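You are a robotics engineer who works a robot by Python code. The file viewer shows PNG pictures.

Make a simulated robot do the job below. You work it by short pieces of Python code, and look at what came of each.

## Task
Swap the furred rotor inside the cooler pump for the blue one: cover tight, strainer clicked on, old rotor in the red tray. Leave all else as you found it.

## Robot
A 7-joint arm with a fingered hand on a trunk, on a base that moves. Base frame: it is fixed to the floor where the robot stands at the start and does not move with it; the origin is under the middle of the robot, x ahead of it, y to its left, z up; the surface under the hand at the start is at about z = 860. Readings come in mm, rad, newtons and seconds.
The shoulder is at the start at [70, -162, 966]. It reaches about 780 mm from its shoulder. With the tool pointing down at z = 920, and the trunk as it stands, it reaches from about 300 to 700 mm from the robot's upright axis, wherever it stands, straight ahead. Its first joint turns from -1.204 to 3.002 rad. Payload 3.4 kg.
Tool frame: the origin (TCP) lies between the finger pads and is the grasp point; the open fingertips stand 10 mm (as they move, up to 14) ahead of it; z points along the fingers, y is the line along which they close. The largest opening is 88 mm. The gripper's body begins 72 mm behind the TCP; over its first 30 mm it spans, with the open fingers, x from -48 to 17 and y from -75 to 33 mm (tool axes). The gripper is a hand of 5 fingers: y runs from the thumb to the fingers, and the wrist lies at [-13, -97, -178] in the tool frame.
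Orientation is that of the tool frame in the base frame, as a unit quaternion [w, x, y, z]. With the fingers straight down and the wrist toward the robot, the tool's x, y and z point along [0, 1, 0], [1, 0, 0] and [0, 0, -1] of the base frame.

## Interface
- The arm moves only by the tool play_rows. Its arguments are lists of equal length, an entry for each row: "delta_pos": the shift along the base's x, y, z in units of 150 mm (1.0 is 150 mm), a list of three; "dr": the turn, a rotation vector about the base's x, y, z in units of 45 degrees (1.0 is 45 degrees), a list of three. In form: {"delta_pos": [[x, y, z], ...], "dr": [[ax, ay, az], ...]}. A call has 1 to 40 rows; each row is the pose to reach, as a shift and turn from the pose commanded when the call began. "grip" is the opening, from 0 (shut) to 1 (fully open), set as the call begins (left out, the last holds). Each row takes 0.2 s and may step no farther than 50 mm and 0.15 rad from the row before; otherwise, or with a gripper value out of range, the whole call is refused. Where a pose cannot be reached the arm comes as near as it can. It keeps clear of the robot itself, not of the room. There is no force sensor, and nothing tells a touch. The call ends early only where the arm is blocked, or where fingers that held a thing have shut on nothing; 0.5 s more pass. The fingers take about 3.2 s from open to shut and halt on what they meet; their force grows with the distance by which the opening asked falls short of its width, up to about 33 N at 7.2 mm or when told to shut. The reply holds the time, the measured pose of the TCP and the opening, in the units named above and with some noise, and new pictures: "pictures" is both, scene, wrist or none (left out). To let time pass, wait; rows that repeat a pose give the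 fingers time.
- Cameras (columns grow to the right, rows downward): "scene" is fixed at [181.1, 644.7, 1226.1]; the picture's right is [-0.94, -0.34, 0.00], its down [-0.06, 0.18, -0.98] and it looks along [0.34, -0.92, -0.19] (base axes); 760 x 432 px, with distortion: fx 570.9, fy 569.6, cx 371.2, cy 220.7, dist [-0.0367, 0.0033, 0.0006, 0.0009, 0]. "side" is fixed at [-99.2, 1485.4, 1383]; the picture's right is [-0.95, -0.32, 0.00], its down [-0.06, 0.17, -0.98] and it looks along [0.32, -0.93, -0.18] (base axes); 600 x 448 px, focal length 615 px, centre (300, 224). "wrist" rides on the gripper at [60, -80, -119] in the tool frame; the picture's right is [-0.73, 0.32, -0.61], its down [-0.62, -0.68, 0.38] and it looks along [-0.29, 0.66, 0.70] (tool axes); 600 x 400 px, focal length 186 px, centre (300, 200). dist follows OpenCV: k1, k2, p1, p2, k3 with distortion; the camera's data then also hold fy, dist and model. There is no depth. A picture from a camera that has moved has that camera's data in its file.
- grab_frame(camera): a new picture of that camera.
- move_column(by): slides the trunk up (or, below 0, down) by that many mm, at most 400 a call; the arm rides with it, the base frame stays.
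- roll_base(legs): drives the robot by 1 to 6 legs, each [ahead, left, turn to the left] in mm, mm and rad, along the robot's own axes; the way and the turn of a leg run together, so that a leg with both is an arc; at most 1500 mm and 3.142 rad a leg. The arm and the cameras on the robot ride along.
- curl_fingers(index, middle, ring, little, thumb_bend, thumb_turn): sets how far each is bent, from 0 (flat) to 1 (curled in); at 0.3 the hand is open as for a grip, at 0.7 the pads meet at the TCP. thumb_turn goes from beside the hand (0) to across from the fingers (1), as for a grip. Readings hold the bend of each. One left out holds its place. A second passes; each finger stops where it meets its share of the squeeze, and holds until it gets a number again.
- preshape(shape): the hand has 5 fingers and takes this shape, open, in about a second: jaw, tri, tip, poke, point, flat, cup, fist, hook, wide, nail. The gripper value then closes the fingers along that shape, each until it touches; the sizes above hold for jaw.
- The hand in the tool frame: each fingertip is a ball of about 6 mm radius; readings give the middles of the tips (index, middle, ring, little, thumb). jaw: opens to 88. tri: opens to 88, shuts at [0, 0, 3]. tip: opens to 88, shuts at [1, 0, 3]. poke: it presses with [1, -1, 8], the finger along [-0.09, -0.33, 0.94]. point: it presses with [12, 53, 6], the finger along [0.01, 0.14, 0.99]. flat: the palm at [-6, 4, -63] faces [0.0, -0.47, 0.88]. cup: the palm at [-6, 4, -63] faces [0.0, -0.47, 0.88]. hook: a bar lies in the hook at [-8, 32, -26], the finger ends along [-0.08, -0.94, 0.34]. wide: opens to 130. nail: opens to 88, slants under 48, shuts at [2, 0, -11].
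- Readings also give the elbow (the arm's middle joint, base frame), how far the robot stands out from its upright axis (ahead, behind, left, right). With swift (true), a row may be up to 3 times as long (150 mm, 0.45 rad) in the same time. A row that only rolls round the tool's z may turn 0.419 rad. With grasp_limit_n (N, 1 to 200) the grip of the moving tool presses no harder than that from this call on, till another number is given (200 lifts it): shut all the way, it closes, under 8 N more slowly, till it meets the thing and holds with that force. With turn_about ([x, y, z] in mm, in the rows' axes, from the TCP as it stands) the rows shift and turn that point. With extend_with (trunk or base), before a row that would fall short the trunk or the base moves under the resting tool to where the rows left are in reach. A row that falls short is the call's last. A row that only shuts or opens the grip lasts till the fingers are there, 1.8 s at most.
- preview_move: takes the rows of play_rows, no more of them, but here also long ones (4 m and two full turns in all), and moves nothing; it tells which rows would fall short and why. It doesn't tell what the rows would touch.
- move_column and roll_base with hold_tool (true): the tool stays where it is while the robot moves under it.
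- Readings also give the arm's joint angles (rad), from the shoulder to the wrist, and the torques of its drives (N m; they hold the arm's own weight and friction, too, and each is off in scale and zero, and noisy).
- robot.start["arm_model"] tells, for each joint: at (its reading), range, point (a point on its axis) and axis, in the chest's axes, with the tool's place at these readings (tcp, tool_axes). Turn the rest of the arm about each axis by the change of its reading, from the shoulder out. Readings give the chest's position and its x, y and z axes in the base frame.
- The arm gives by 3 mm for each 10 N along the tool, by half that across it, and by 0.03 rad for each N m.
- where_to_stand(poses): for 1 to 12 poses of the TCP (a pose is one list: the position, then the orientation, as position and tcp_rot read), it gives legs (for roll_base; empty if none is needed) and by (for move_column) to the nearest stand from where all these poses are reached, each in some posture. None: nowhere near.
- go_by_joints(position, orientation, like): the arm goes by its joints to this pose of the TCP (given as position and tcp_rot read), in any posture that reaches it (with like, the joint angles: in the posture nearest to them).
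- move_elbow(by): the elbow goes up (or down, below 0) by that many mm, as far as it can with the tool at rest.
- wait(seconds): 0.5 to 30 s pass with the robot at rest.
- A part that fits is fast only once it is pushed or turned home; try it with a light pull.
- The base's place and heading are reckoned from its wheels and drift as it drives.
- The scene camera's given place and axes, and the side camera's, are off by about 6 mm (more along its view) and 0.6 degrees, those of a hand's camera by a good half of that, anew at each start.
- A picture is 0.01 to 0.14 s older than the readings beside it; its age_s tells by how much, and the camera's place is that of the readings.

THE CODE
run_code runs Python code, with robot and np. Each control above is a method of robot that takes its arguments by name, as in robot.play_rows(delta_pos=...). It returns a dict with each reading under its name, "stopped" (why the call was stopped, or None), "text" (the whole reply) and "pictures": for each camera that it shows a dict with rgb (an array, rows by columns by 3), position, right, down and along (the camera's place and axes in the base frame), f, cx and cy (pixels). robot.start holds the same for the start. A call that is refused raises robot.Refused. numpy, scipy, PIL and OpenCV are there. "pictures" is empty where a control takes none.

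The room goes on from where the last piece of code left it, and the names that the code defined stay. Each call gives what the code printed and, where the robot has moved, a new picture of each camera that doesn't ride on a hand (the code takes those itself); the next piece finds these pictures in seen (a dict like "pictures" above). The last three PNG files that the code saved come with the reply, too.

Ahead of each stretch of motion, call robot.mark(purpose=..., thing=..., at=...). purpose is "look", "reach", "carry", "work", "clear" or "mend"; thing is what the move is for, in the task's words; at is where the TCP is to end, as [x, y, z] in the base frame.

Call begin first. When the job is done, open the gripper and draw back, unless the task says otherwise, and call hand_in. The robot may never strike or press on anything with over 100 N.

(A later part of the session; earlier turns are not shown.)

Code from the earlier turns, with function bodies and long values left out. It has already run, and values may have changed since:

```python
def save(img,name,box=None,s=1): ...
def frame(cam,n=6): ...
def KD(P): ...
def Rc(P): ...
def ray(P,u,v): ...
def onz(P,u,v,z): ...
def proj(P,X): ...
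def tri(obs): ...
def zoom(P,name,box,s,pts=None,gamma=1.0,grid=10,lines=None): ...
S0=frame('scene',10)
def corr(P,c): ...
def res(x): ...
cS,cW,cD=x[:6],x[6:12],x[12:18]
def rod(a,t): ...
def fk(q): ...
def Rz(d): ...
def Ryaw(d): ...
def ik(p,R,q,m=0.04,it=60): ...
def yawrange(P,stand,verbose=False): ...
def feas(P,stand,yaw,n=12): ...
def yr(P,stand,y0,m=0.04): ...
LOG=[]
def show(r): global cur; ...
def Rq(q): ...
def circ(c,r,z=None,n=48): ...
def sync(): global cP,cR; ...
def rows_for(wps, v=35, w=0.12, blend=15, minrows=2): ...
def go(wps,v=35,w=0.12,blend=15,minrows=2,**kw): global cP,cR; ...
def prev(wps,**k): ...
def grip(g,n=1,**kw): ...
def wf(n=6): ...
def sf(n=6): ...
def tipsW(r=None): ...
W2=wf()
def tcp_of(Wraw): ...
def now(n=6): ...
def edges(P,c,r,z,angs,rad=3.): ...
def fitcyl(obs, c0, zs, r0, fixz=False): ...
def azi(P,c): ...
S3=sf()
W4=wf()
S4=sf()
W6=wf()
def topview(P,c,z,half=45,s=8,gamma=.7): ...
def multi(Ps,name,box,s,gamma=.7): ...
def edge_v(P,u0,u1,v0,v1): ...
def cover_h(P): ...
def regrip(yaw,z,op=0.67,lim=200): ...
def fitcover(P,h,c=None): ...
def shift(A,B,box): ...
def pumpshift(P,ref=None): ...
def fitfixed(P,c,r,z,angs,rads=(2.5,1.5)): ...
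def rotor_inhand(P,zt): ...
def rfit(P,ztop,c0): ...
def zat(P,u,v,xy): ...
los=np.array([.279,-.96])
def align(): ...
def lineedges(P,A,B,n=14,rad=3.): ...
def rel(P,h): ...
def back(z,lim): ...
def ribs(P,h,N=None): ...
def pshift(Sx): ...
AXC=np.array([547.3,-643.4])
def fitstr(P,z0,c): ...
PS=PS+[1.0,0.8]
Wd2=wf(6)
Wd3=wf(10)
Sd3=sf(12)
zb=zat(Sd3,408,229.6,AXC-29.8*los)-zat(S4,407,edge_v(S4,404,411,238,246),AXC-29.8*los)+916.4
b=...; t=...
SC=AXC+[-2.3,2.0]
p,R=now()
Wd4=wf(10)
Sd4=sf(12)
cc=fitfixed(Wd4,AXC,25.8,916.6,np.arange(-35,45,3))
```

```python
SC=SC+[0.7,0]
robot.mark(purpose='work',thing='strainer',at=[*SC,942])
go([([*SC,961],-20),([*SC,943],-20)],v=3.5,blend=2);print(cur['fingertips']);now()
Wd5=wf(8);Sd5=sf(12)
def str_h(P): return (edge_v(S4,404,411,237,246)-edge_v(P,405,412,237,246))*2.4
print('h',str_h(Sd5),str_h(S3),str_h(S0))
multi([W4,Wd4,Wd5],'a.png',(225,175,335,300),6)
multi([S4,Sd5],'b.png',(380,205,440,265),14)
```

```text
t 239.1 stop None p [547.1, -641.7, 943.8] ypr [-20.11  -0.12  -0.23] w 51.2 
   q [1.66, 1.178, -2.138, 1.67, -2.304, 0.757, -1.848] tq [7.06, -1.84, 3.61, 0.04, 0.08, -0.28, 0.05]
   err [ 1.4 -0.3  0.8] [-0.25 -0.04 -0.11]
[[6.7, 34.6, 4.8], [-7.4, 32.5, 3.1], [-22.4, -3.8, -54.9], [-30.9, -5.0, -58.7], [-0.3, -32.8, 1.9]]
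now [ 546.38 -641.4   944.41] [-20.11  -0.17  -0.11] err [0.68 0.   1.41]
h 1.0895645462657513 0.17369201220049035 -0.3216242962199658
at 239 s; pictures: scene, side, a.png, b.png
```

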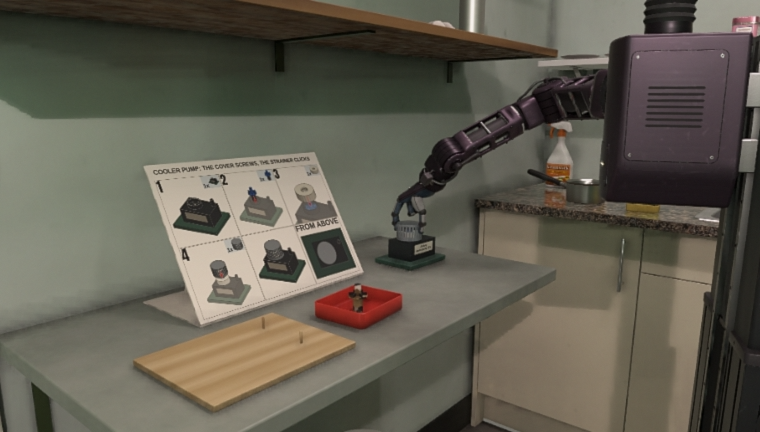

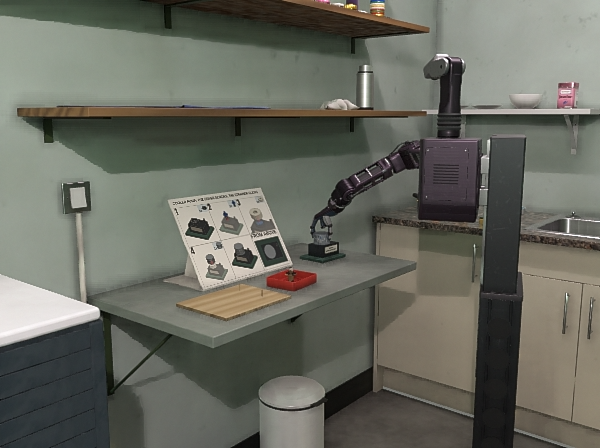

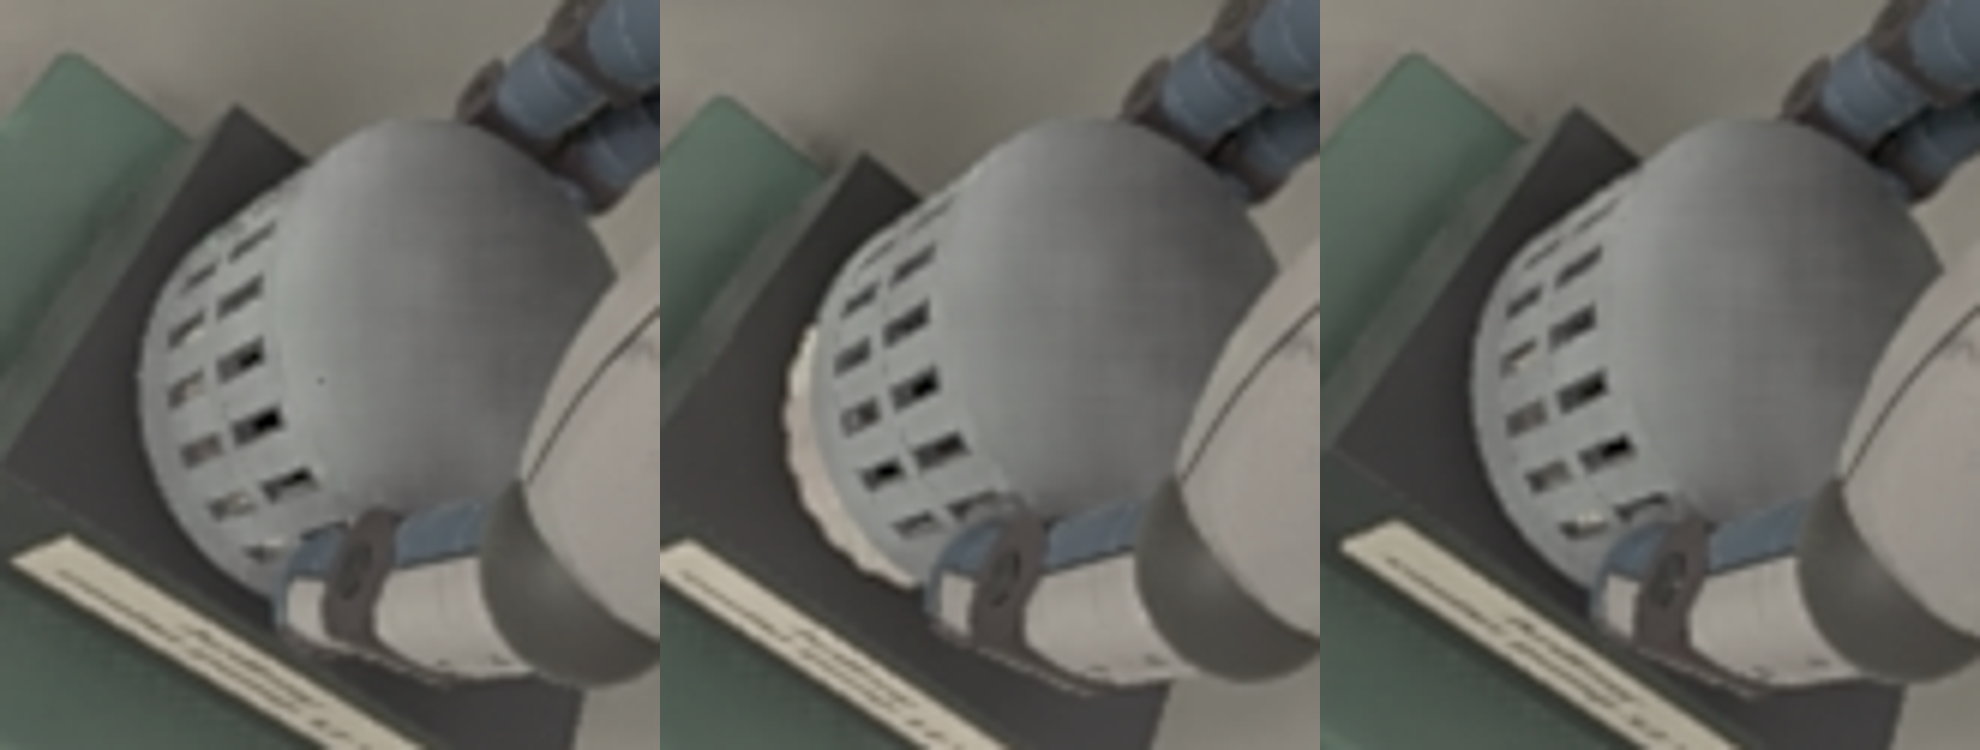

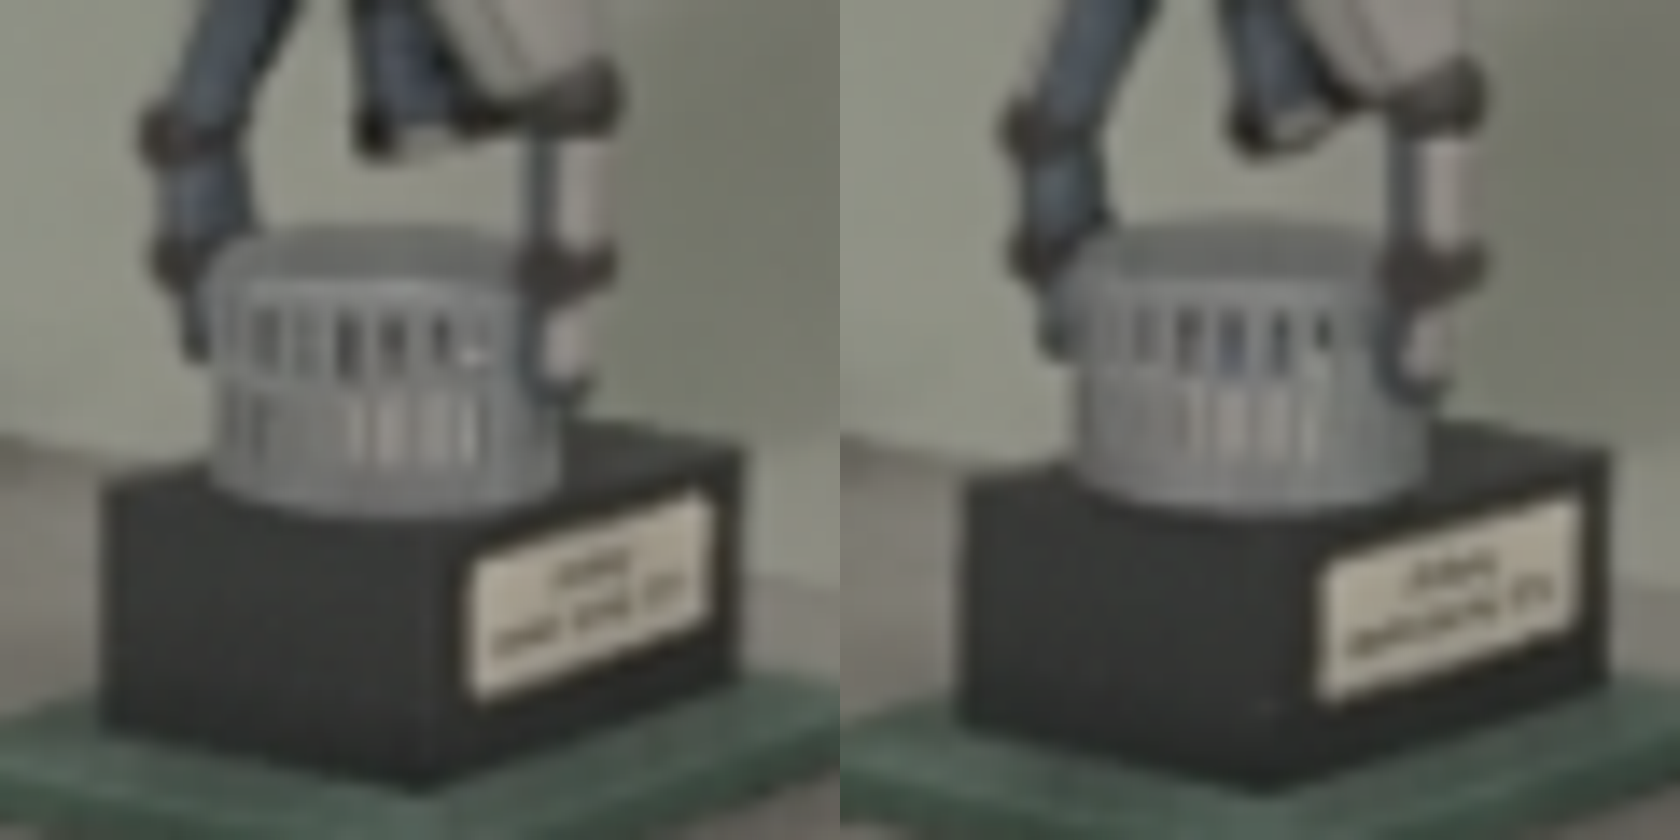

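```python
go([([*SC,936.5],-20)],v=1.6,grasp_limit_n=24);print(cur['fingertips']);now()
Wd6=wf(8);Sd6=sf(12);print('h',str_h(Sd6),shift(Sd5,Sd6,(399,219,415,243)),shift(S4,Sd6,(399,218,415,226)),shift(S4,Sd6,(393,238,421,244)))
multi([W4,Wd5,Wd6],'a.png',(225,175,335,300),6)
multi([S4,Sd6],'b.png',(380,205,440,265),14)
```

```text
t 240.5 stop None p [544.7, -641.0, 943.5] ypr [-19.95  -0.44  -0.17] w 46.7 
   q [1.648, 1.173, -2.136, 1.658, -2.313, 0.745, -1.84] tq [4.27, -2.21, 1.09, 1.27, 0.8, -0.3, -0.05]
   err [-1.   0.4  7. ] [-0.31 -0.36  0.05]
[[6.6, 33.0, 3.8], [-7.4, 32.5, 3.1], [-22.4, -3.8, -54.9], [-30.9, -5.0, -58.7], [-0.4, -31.4, 1.7]]
now [ 546.16 -642.1   941.73] [-20.18  -0.51   0.05] err [ 0.46 -0.7   5.23]
h -0.009976647103303548 [-0.02  0.21] [ 0.98 -0.05] [1.3  0.08]
at 241 s; pictures: scene, side, a.png, b.png
```

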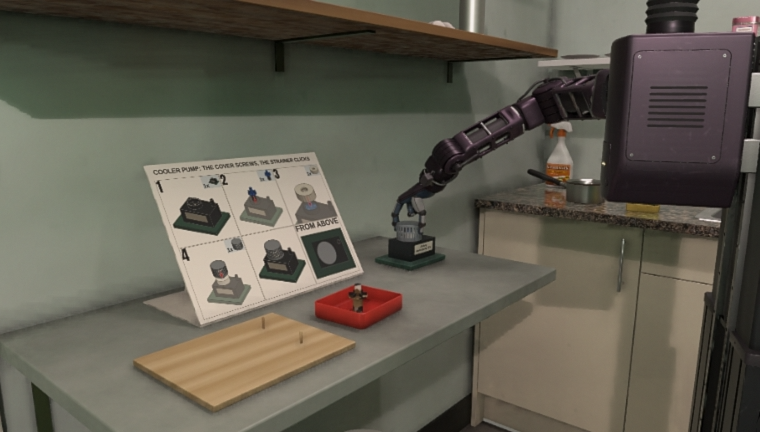

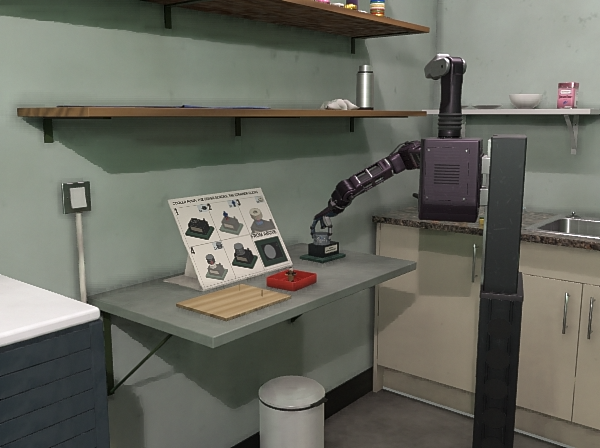

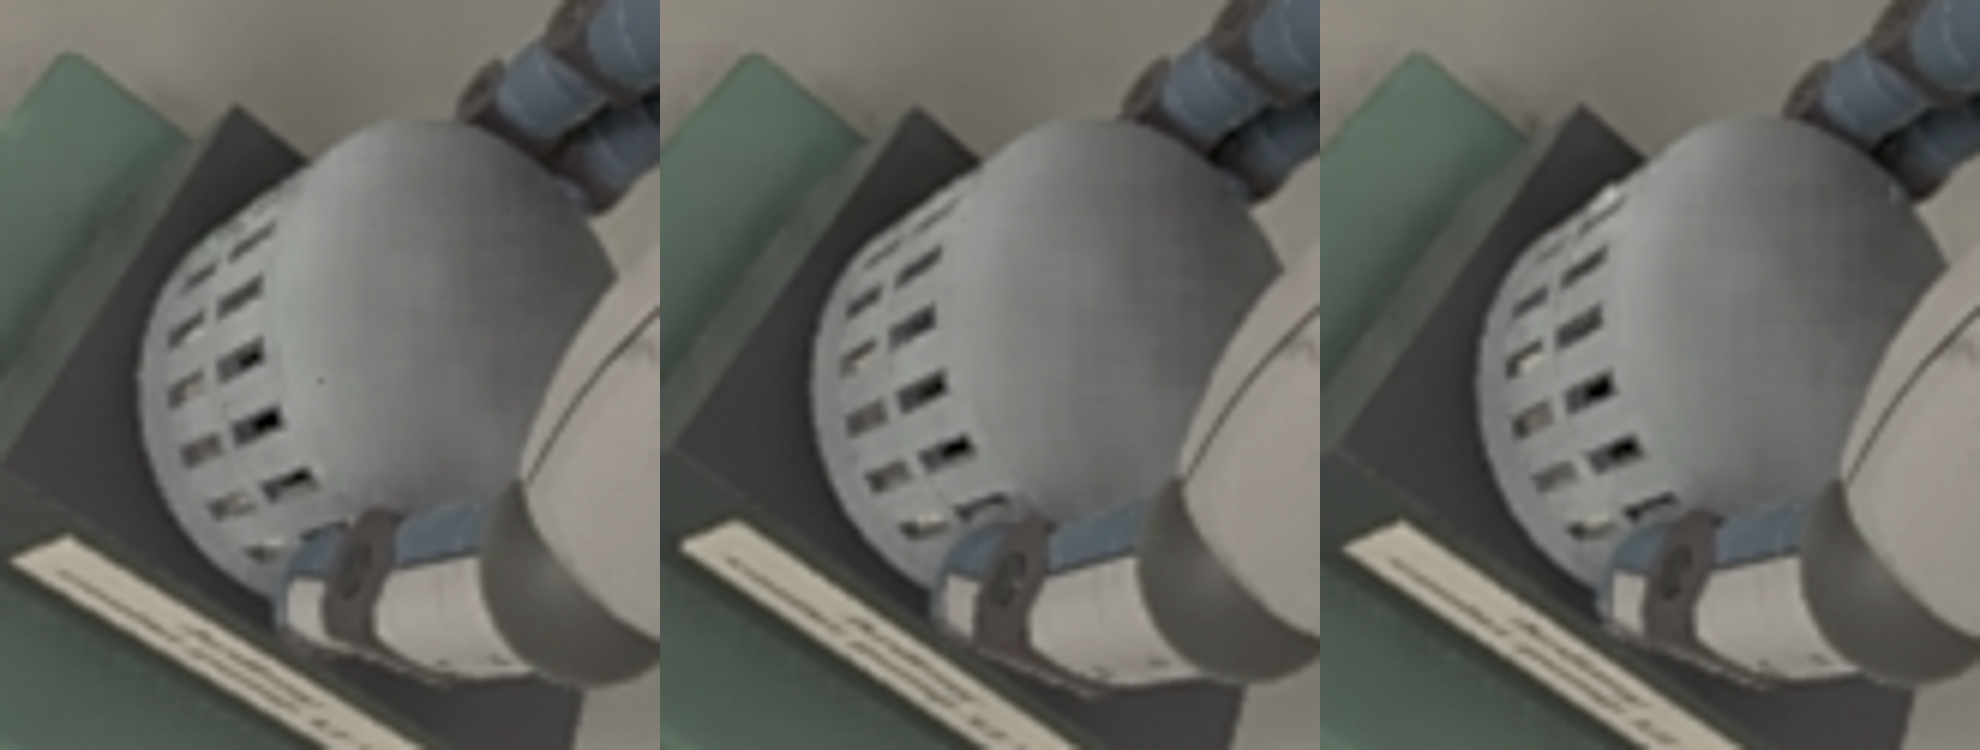

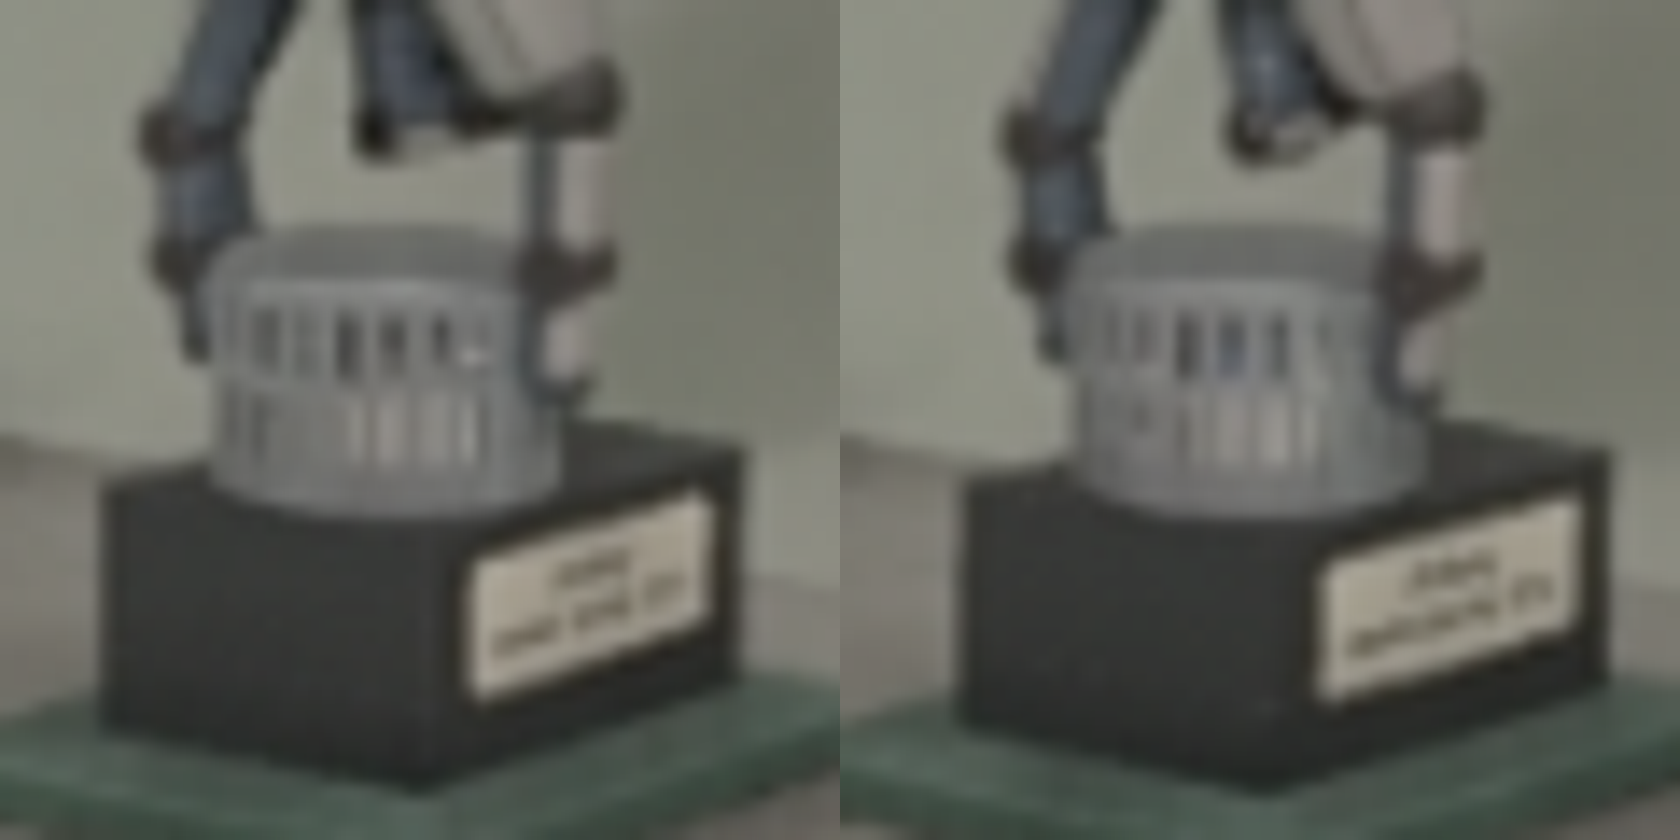

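```python
go([([*SC,944.7],-20)],v=2.5,grasp_limit_n=15);print(cur['fingertips']);now()
Wd7=wf(8);Sd7=sf(12);print('h',str_h(Sd7),shift(Sd6,Sd7,(399,219,415,243)),shift(S4,Sd7,(399,218,415,226)),shift(S4,Sd7,(393,238,421,244)),'hand',shift(Sd6,Sd7,(395,185,425,205)))
multi([Wd6,Wd7],'a.png',(225,175,335,300),6)
multi([Sd6,Sd7],'b.png',(380,205,440,265),14)
```

```text
t 241.8 stop None p [546.6, -640.5, 943.1] ypr [-20.11   0.13  -0.19] w 48.6 
   q [1.656, 1.178, -2.135, 1.672, -2.304, 0.764, -1.848] tq [9.06, -2.18, 4.97, 1.1, 0.09, -0.69, 0.21]
   err [ 0.9  0.9 -1.6] [-0.13  0.19 -0.11]
[[6.3, 32.7, 3.2], [-7.4, 32.5, 3.1], [-22.4, -3.8, -54.9], [-30.9, -5.0, -58.7], [-0.9, -31.7, 2.5]]
now [ 545.75 -641.46  942.45] [-20.21  -0.02  -0.25] err [ 0.05 -0.06 -2.25]
h -0.037191582655464114 [0.01 0.1 ] [1.19 0.08] [1.59 0.06] hand [-0.3  -0.27]
at 242 s; pictures: scene, side, a.png, b.png
```

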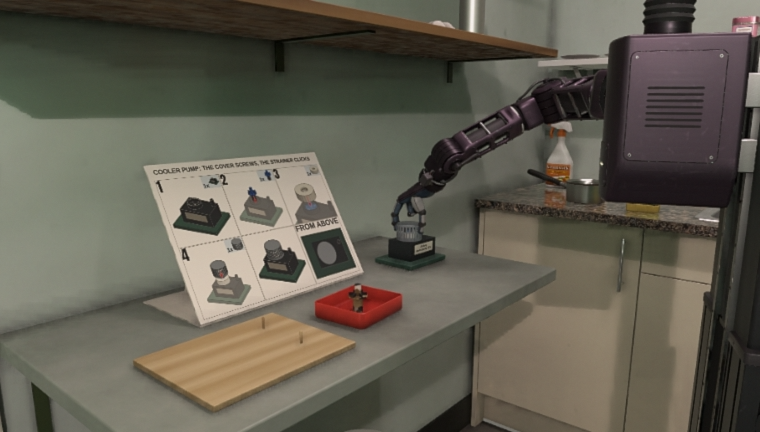

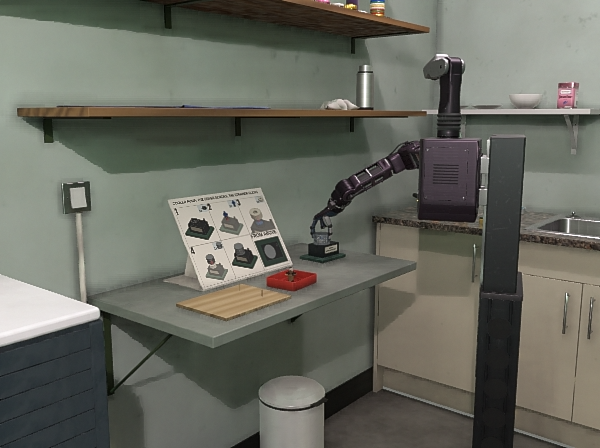

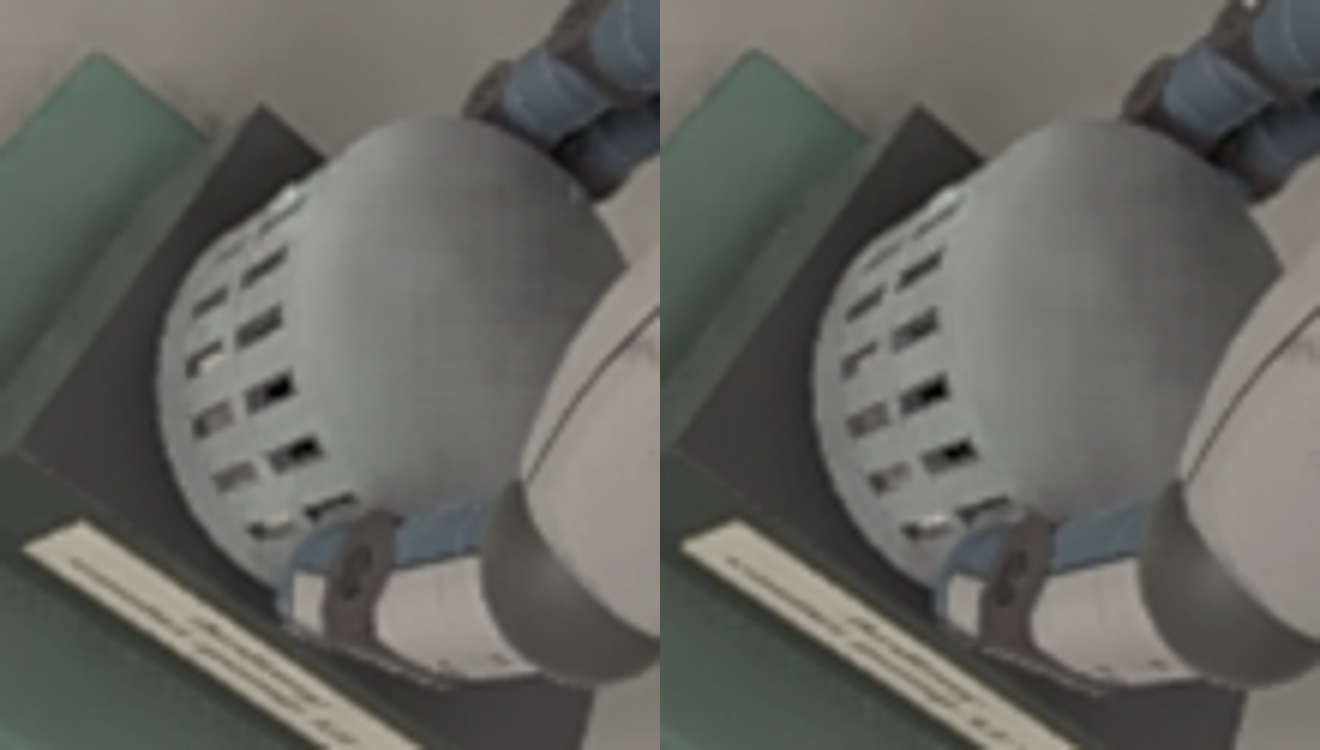

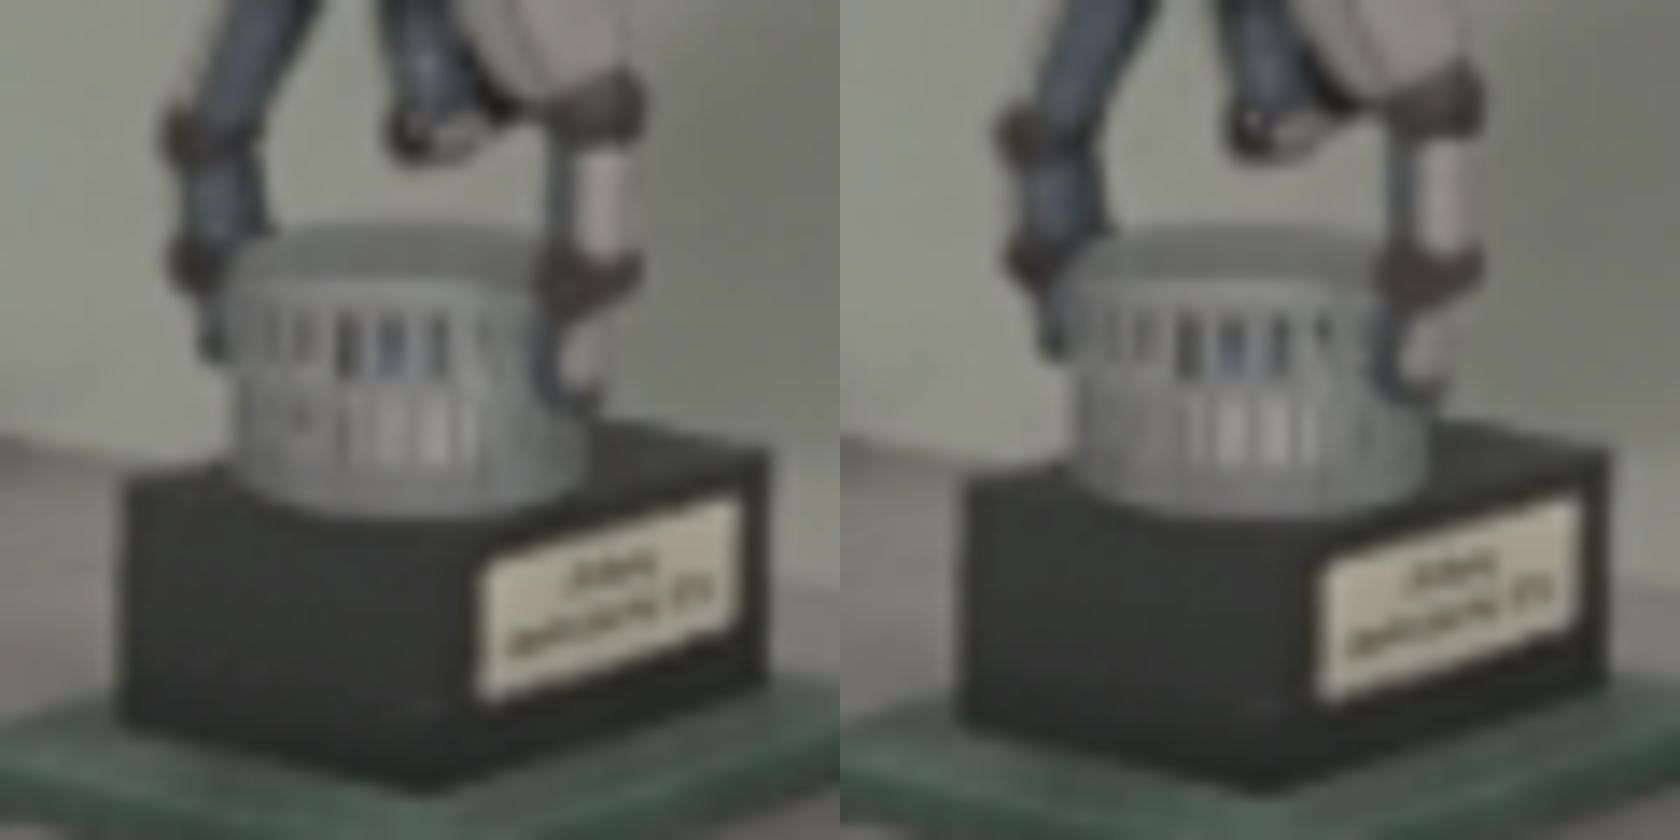

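```python
free=np.mean([[9.03,-0.26,4.53,-0.12,-0.24,-0.12,0.03],[9.5,-0.93,4.46,-0.29,-0.2,-0.1,0.05],[9.42,-1.84,4.49,-0.77,-0.18,-0.15,-0.03],[8.57,-2.06,4.68,-0.14,-0.26,-0.25,0.09],[8.31,-1.27,4.87,-0.17,-0.33,-0.27,0.1]],0)
def force(r):
    pp,RR,ps,ax=fk(np.array(r['joint angles']));J=np.cross(ax,pp-ps)/1000;w=1/np.array([.5,.6,.3,.3,.1,.1,.06])
    return np.linalg.lstsq(J*w[:,None],(np.array(r['joint torques'])-free)*w,rcond=None)[0]
for r in LOG[-4:]: print(r['time_s'],force(r))
```

```text
237.4 [ 1.17  0.14 -0.88]
239.1 [ 0.91  1.   -4.49]
240.5 [ -0.91   3.13 -10.55]
241.8 [-0.44  3.33  0.36]
at 242 s; pictures: none, as the robot has not moved
```

```python
go([([*SC,946.0],-20)],v=1);print(cur['fingertips'],force(cur));now()
Wd8=wf(8);Sd8=sf(12);print('h',str_h(Sd8),shift(Sd7,Sd8,(399,219,415,243)),'hand',shift(Sd7,Sd8,(395,185,425,205)),'pump',shift(Sd7,Sd8,(410,243,436,258)))
multi([Wd7,Wd8],'a.png',(225,175,335,300),6)
multi([Sd7,Sd8],'b.png',(380,205,440,265),14)
```

```text
t 242.8 stop None p [546.5, -640.6, 943.3] ypr [-19.95   0.1   -0.35] w 48.6 
   q [1.658, 1.178, -2.135, 1.672, -2.3, 0.764, -1.854] tq [10.6, -1.51, 6.04, 1.23, 0.01, -0.56, 0.2]
   err [ 0.8  0.8 -2.7] [-0.29  0.22  0.05]
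[[6.3, 32.7, 3.2], [-7.4, 32.5, 3.1], [-22.4, -3.8, -54.9], [-30.9, -5.0, -58.7], [-0.7, -31.6, 2.2]] [-3.43  3.29  5.98]
now [ 545.7  -641.61  942.7 ] [-20.13   0.05  -0.28] err [-0.   -0.21 -3.3 ]
h -0.04296660965758292 [-0.02  0.  ] hand [ 0.03 -0.08] pump [ 0. -0.]
at 243 s; pictures: scene, side, a.png, b.png
```

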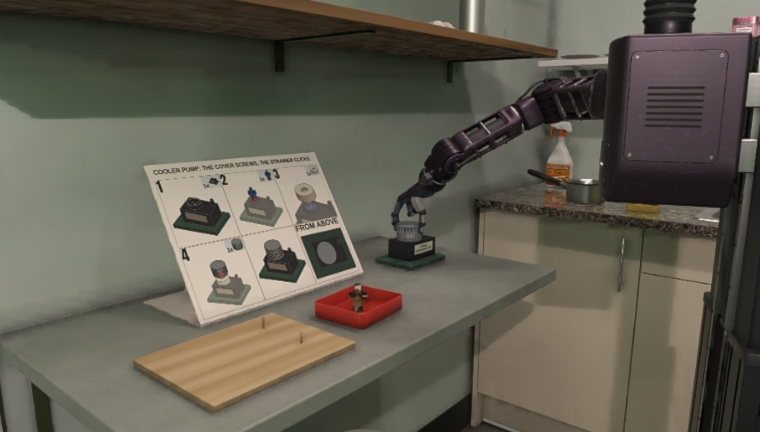

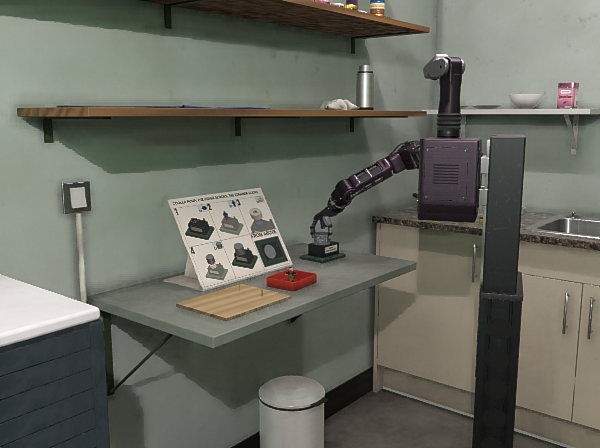

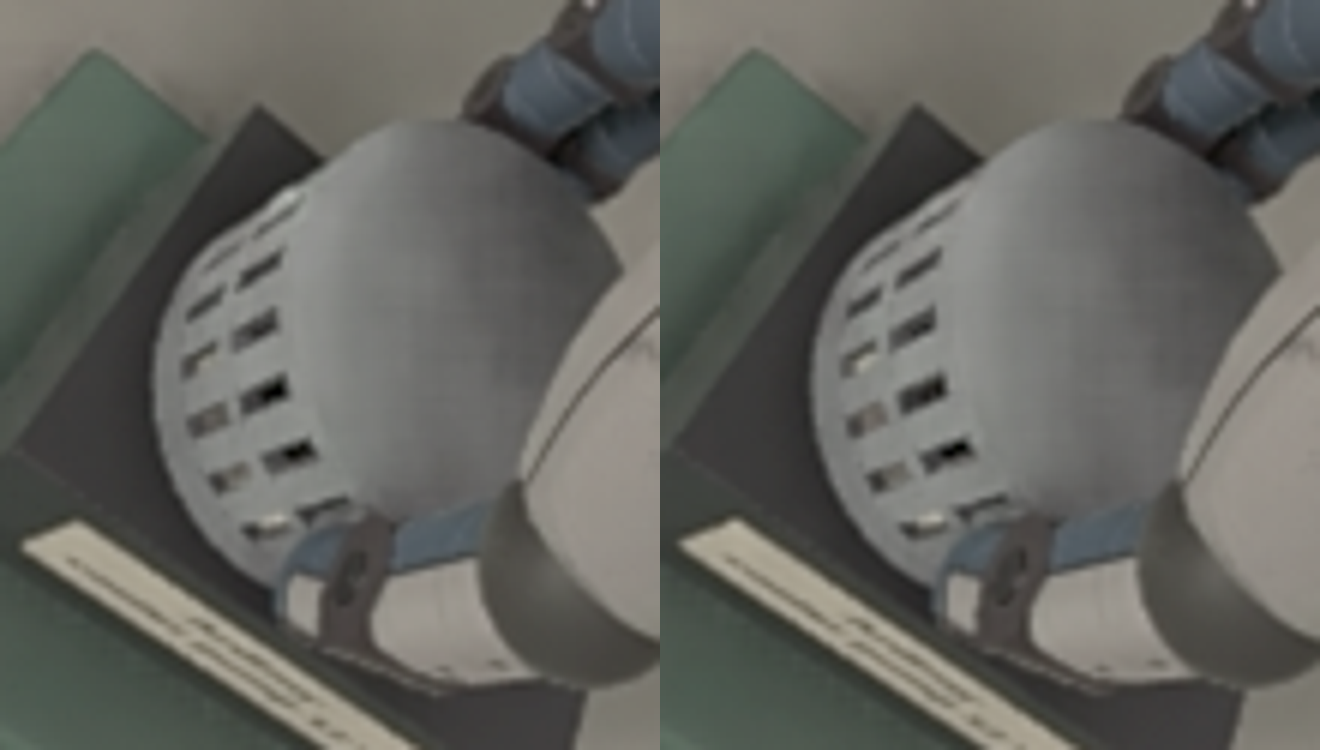

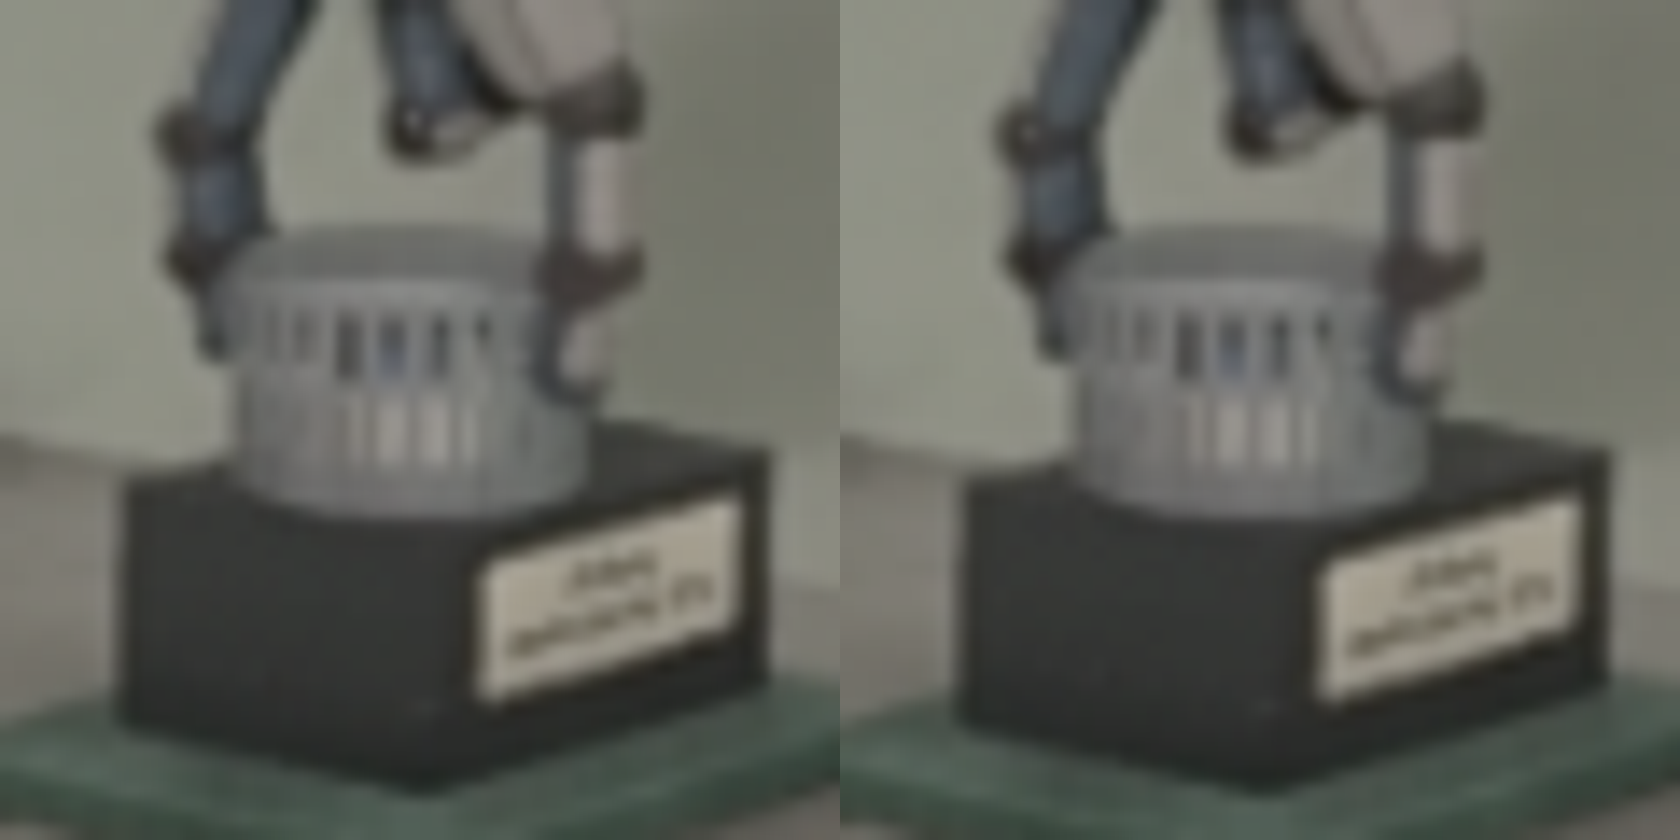

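```python
robot.mark(purpose='clear',thing='strainer',at=[485,-560,1045])
go([([*SC,943],-20)],minrows=3,grip=1.0,grasp_limit_n=200)
go([([*SC,995],-20),([485,-560,1045],-15)],v=28,blend=25)
We1=wf(8);Se1=sf(12);print('h',str_h(Se1),shift(S0,Se1,(393,218,422,244)),'tray',shift(S0,Se1,(312,314,400,332)),'card',shift(S0,Se1,(200,220,360,300)))
zoom(We1,'a.png',(0,0,600,400),2,gamma=.7,grid=0)
multi([S0,Se1],'b.png',(250,205,460,360),4)
```

```text
t 244.7 stop None p [545.5, -640.4, 943.5] ypr [-20.04  -0.09  -0.07] w 88.1 
   q [1.651, 1.18, -2.133, 1.672, -2.307, 0.759, -1.847] tq [8.43, -1.62, 4.56, -0.4, -0.33, -0.22, 0.08]
   err [-0.2  1.   0.5] [-0.09 -0.07 -0.04]
t 246.7 stop None p [485.6, -561.5, 1044.8] ypr [-15.28  -0.14   0.18] w 88.1 
   q [1.908, 1.314, -2.056, 2.164, -2.222, 1.147, -1.843] tq [7.44, -3.33, 4.84, -0.2, -0.27, -0.18, 0.0]
   err [ 0.6 -1.5 -0.2] [ 0.14 -0.18 -0.27]
h 0.03155798191833128 [1.01 0.05] tray [0.04 0.05] card [-0. -0.]
at 247 s; pictures: scene, side, a.png, b.png
```

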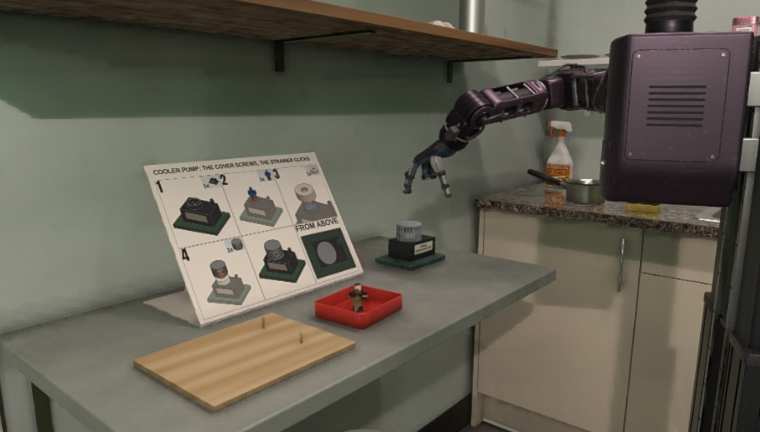

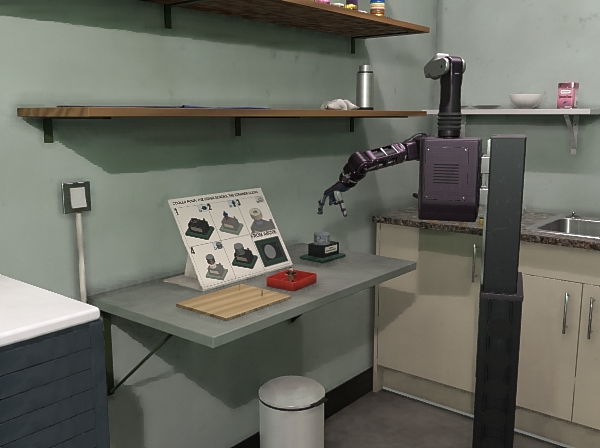

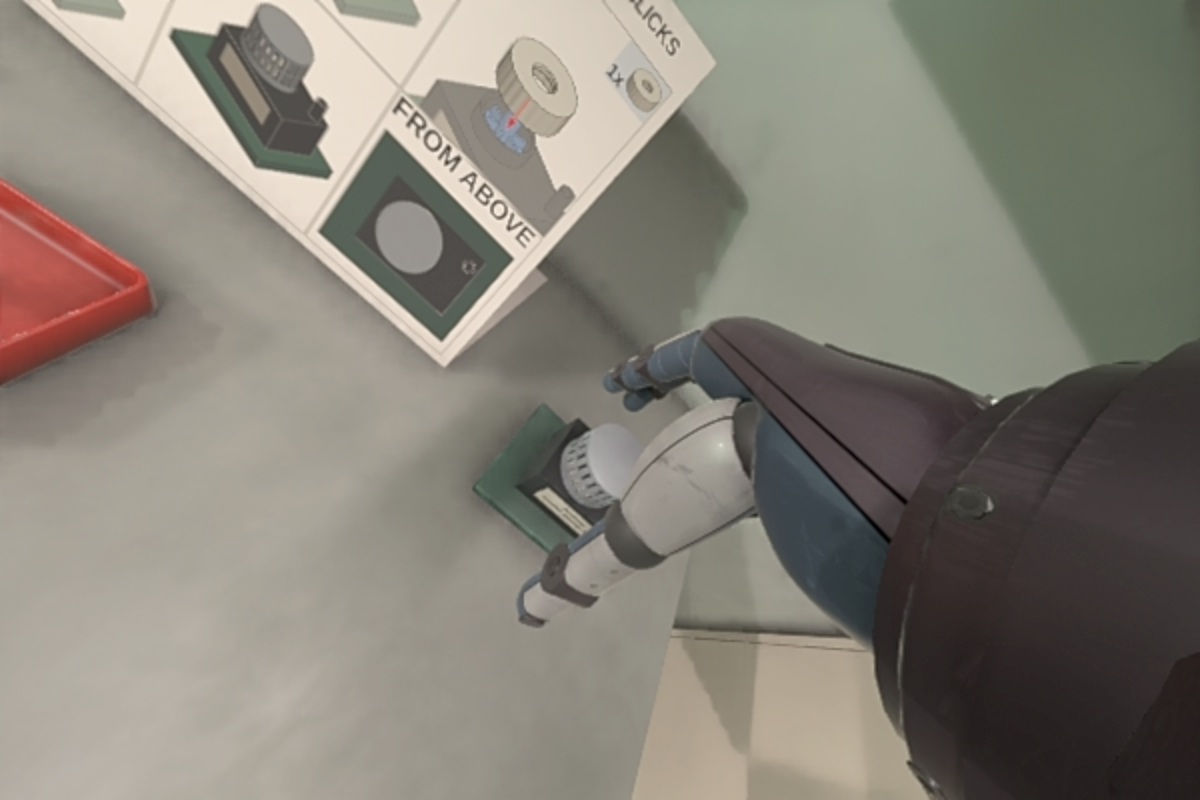

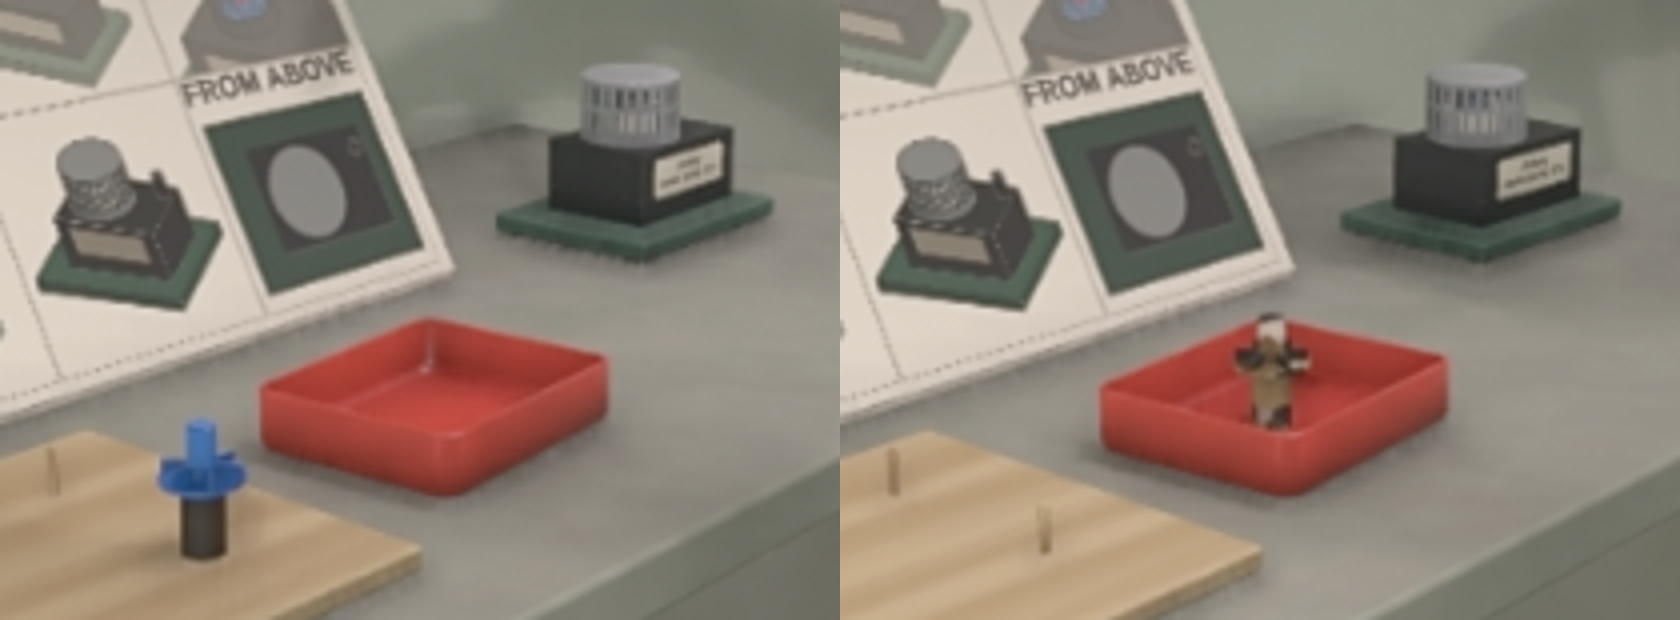

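Request:
hand_in()

```text
Handed in.
```

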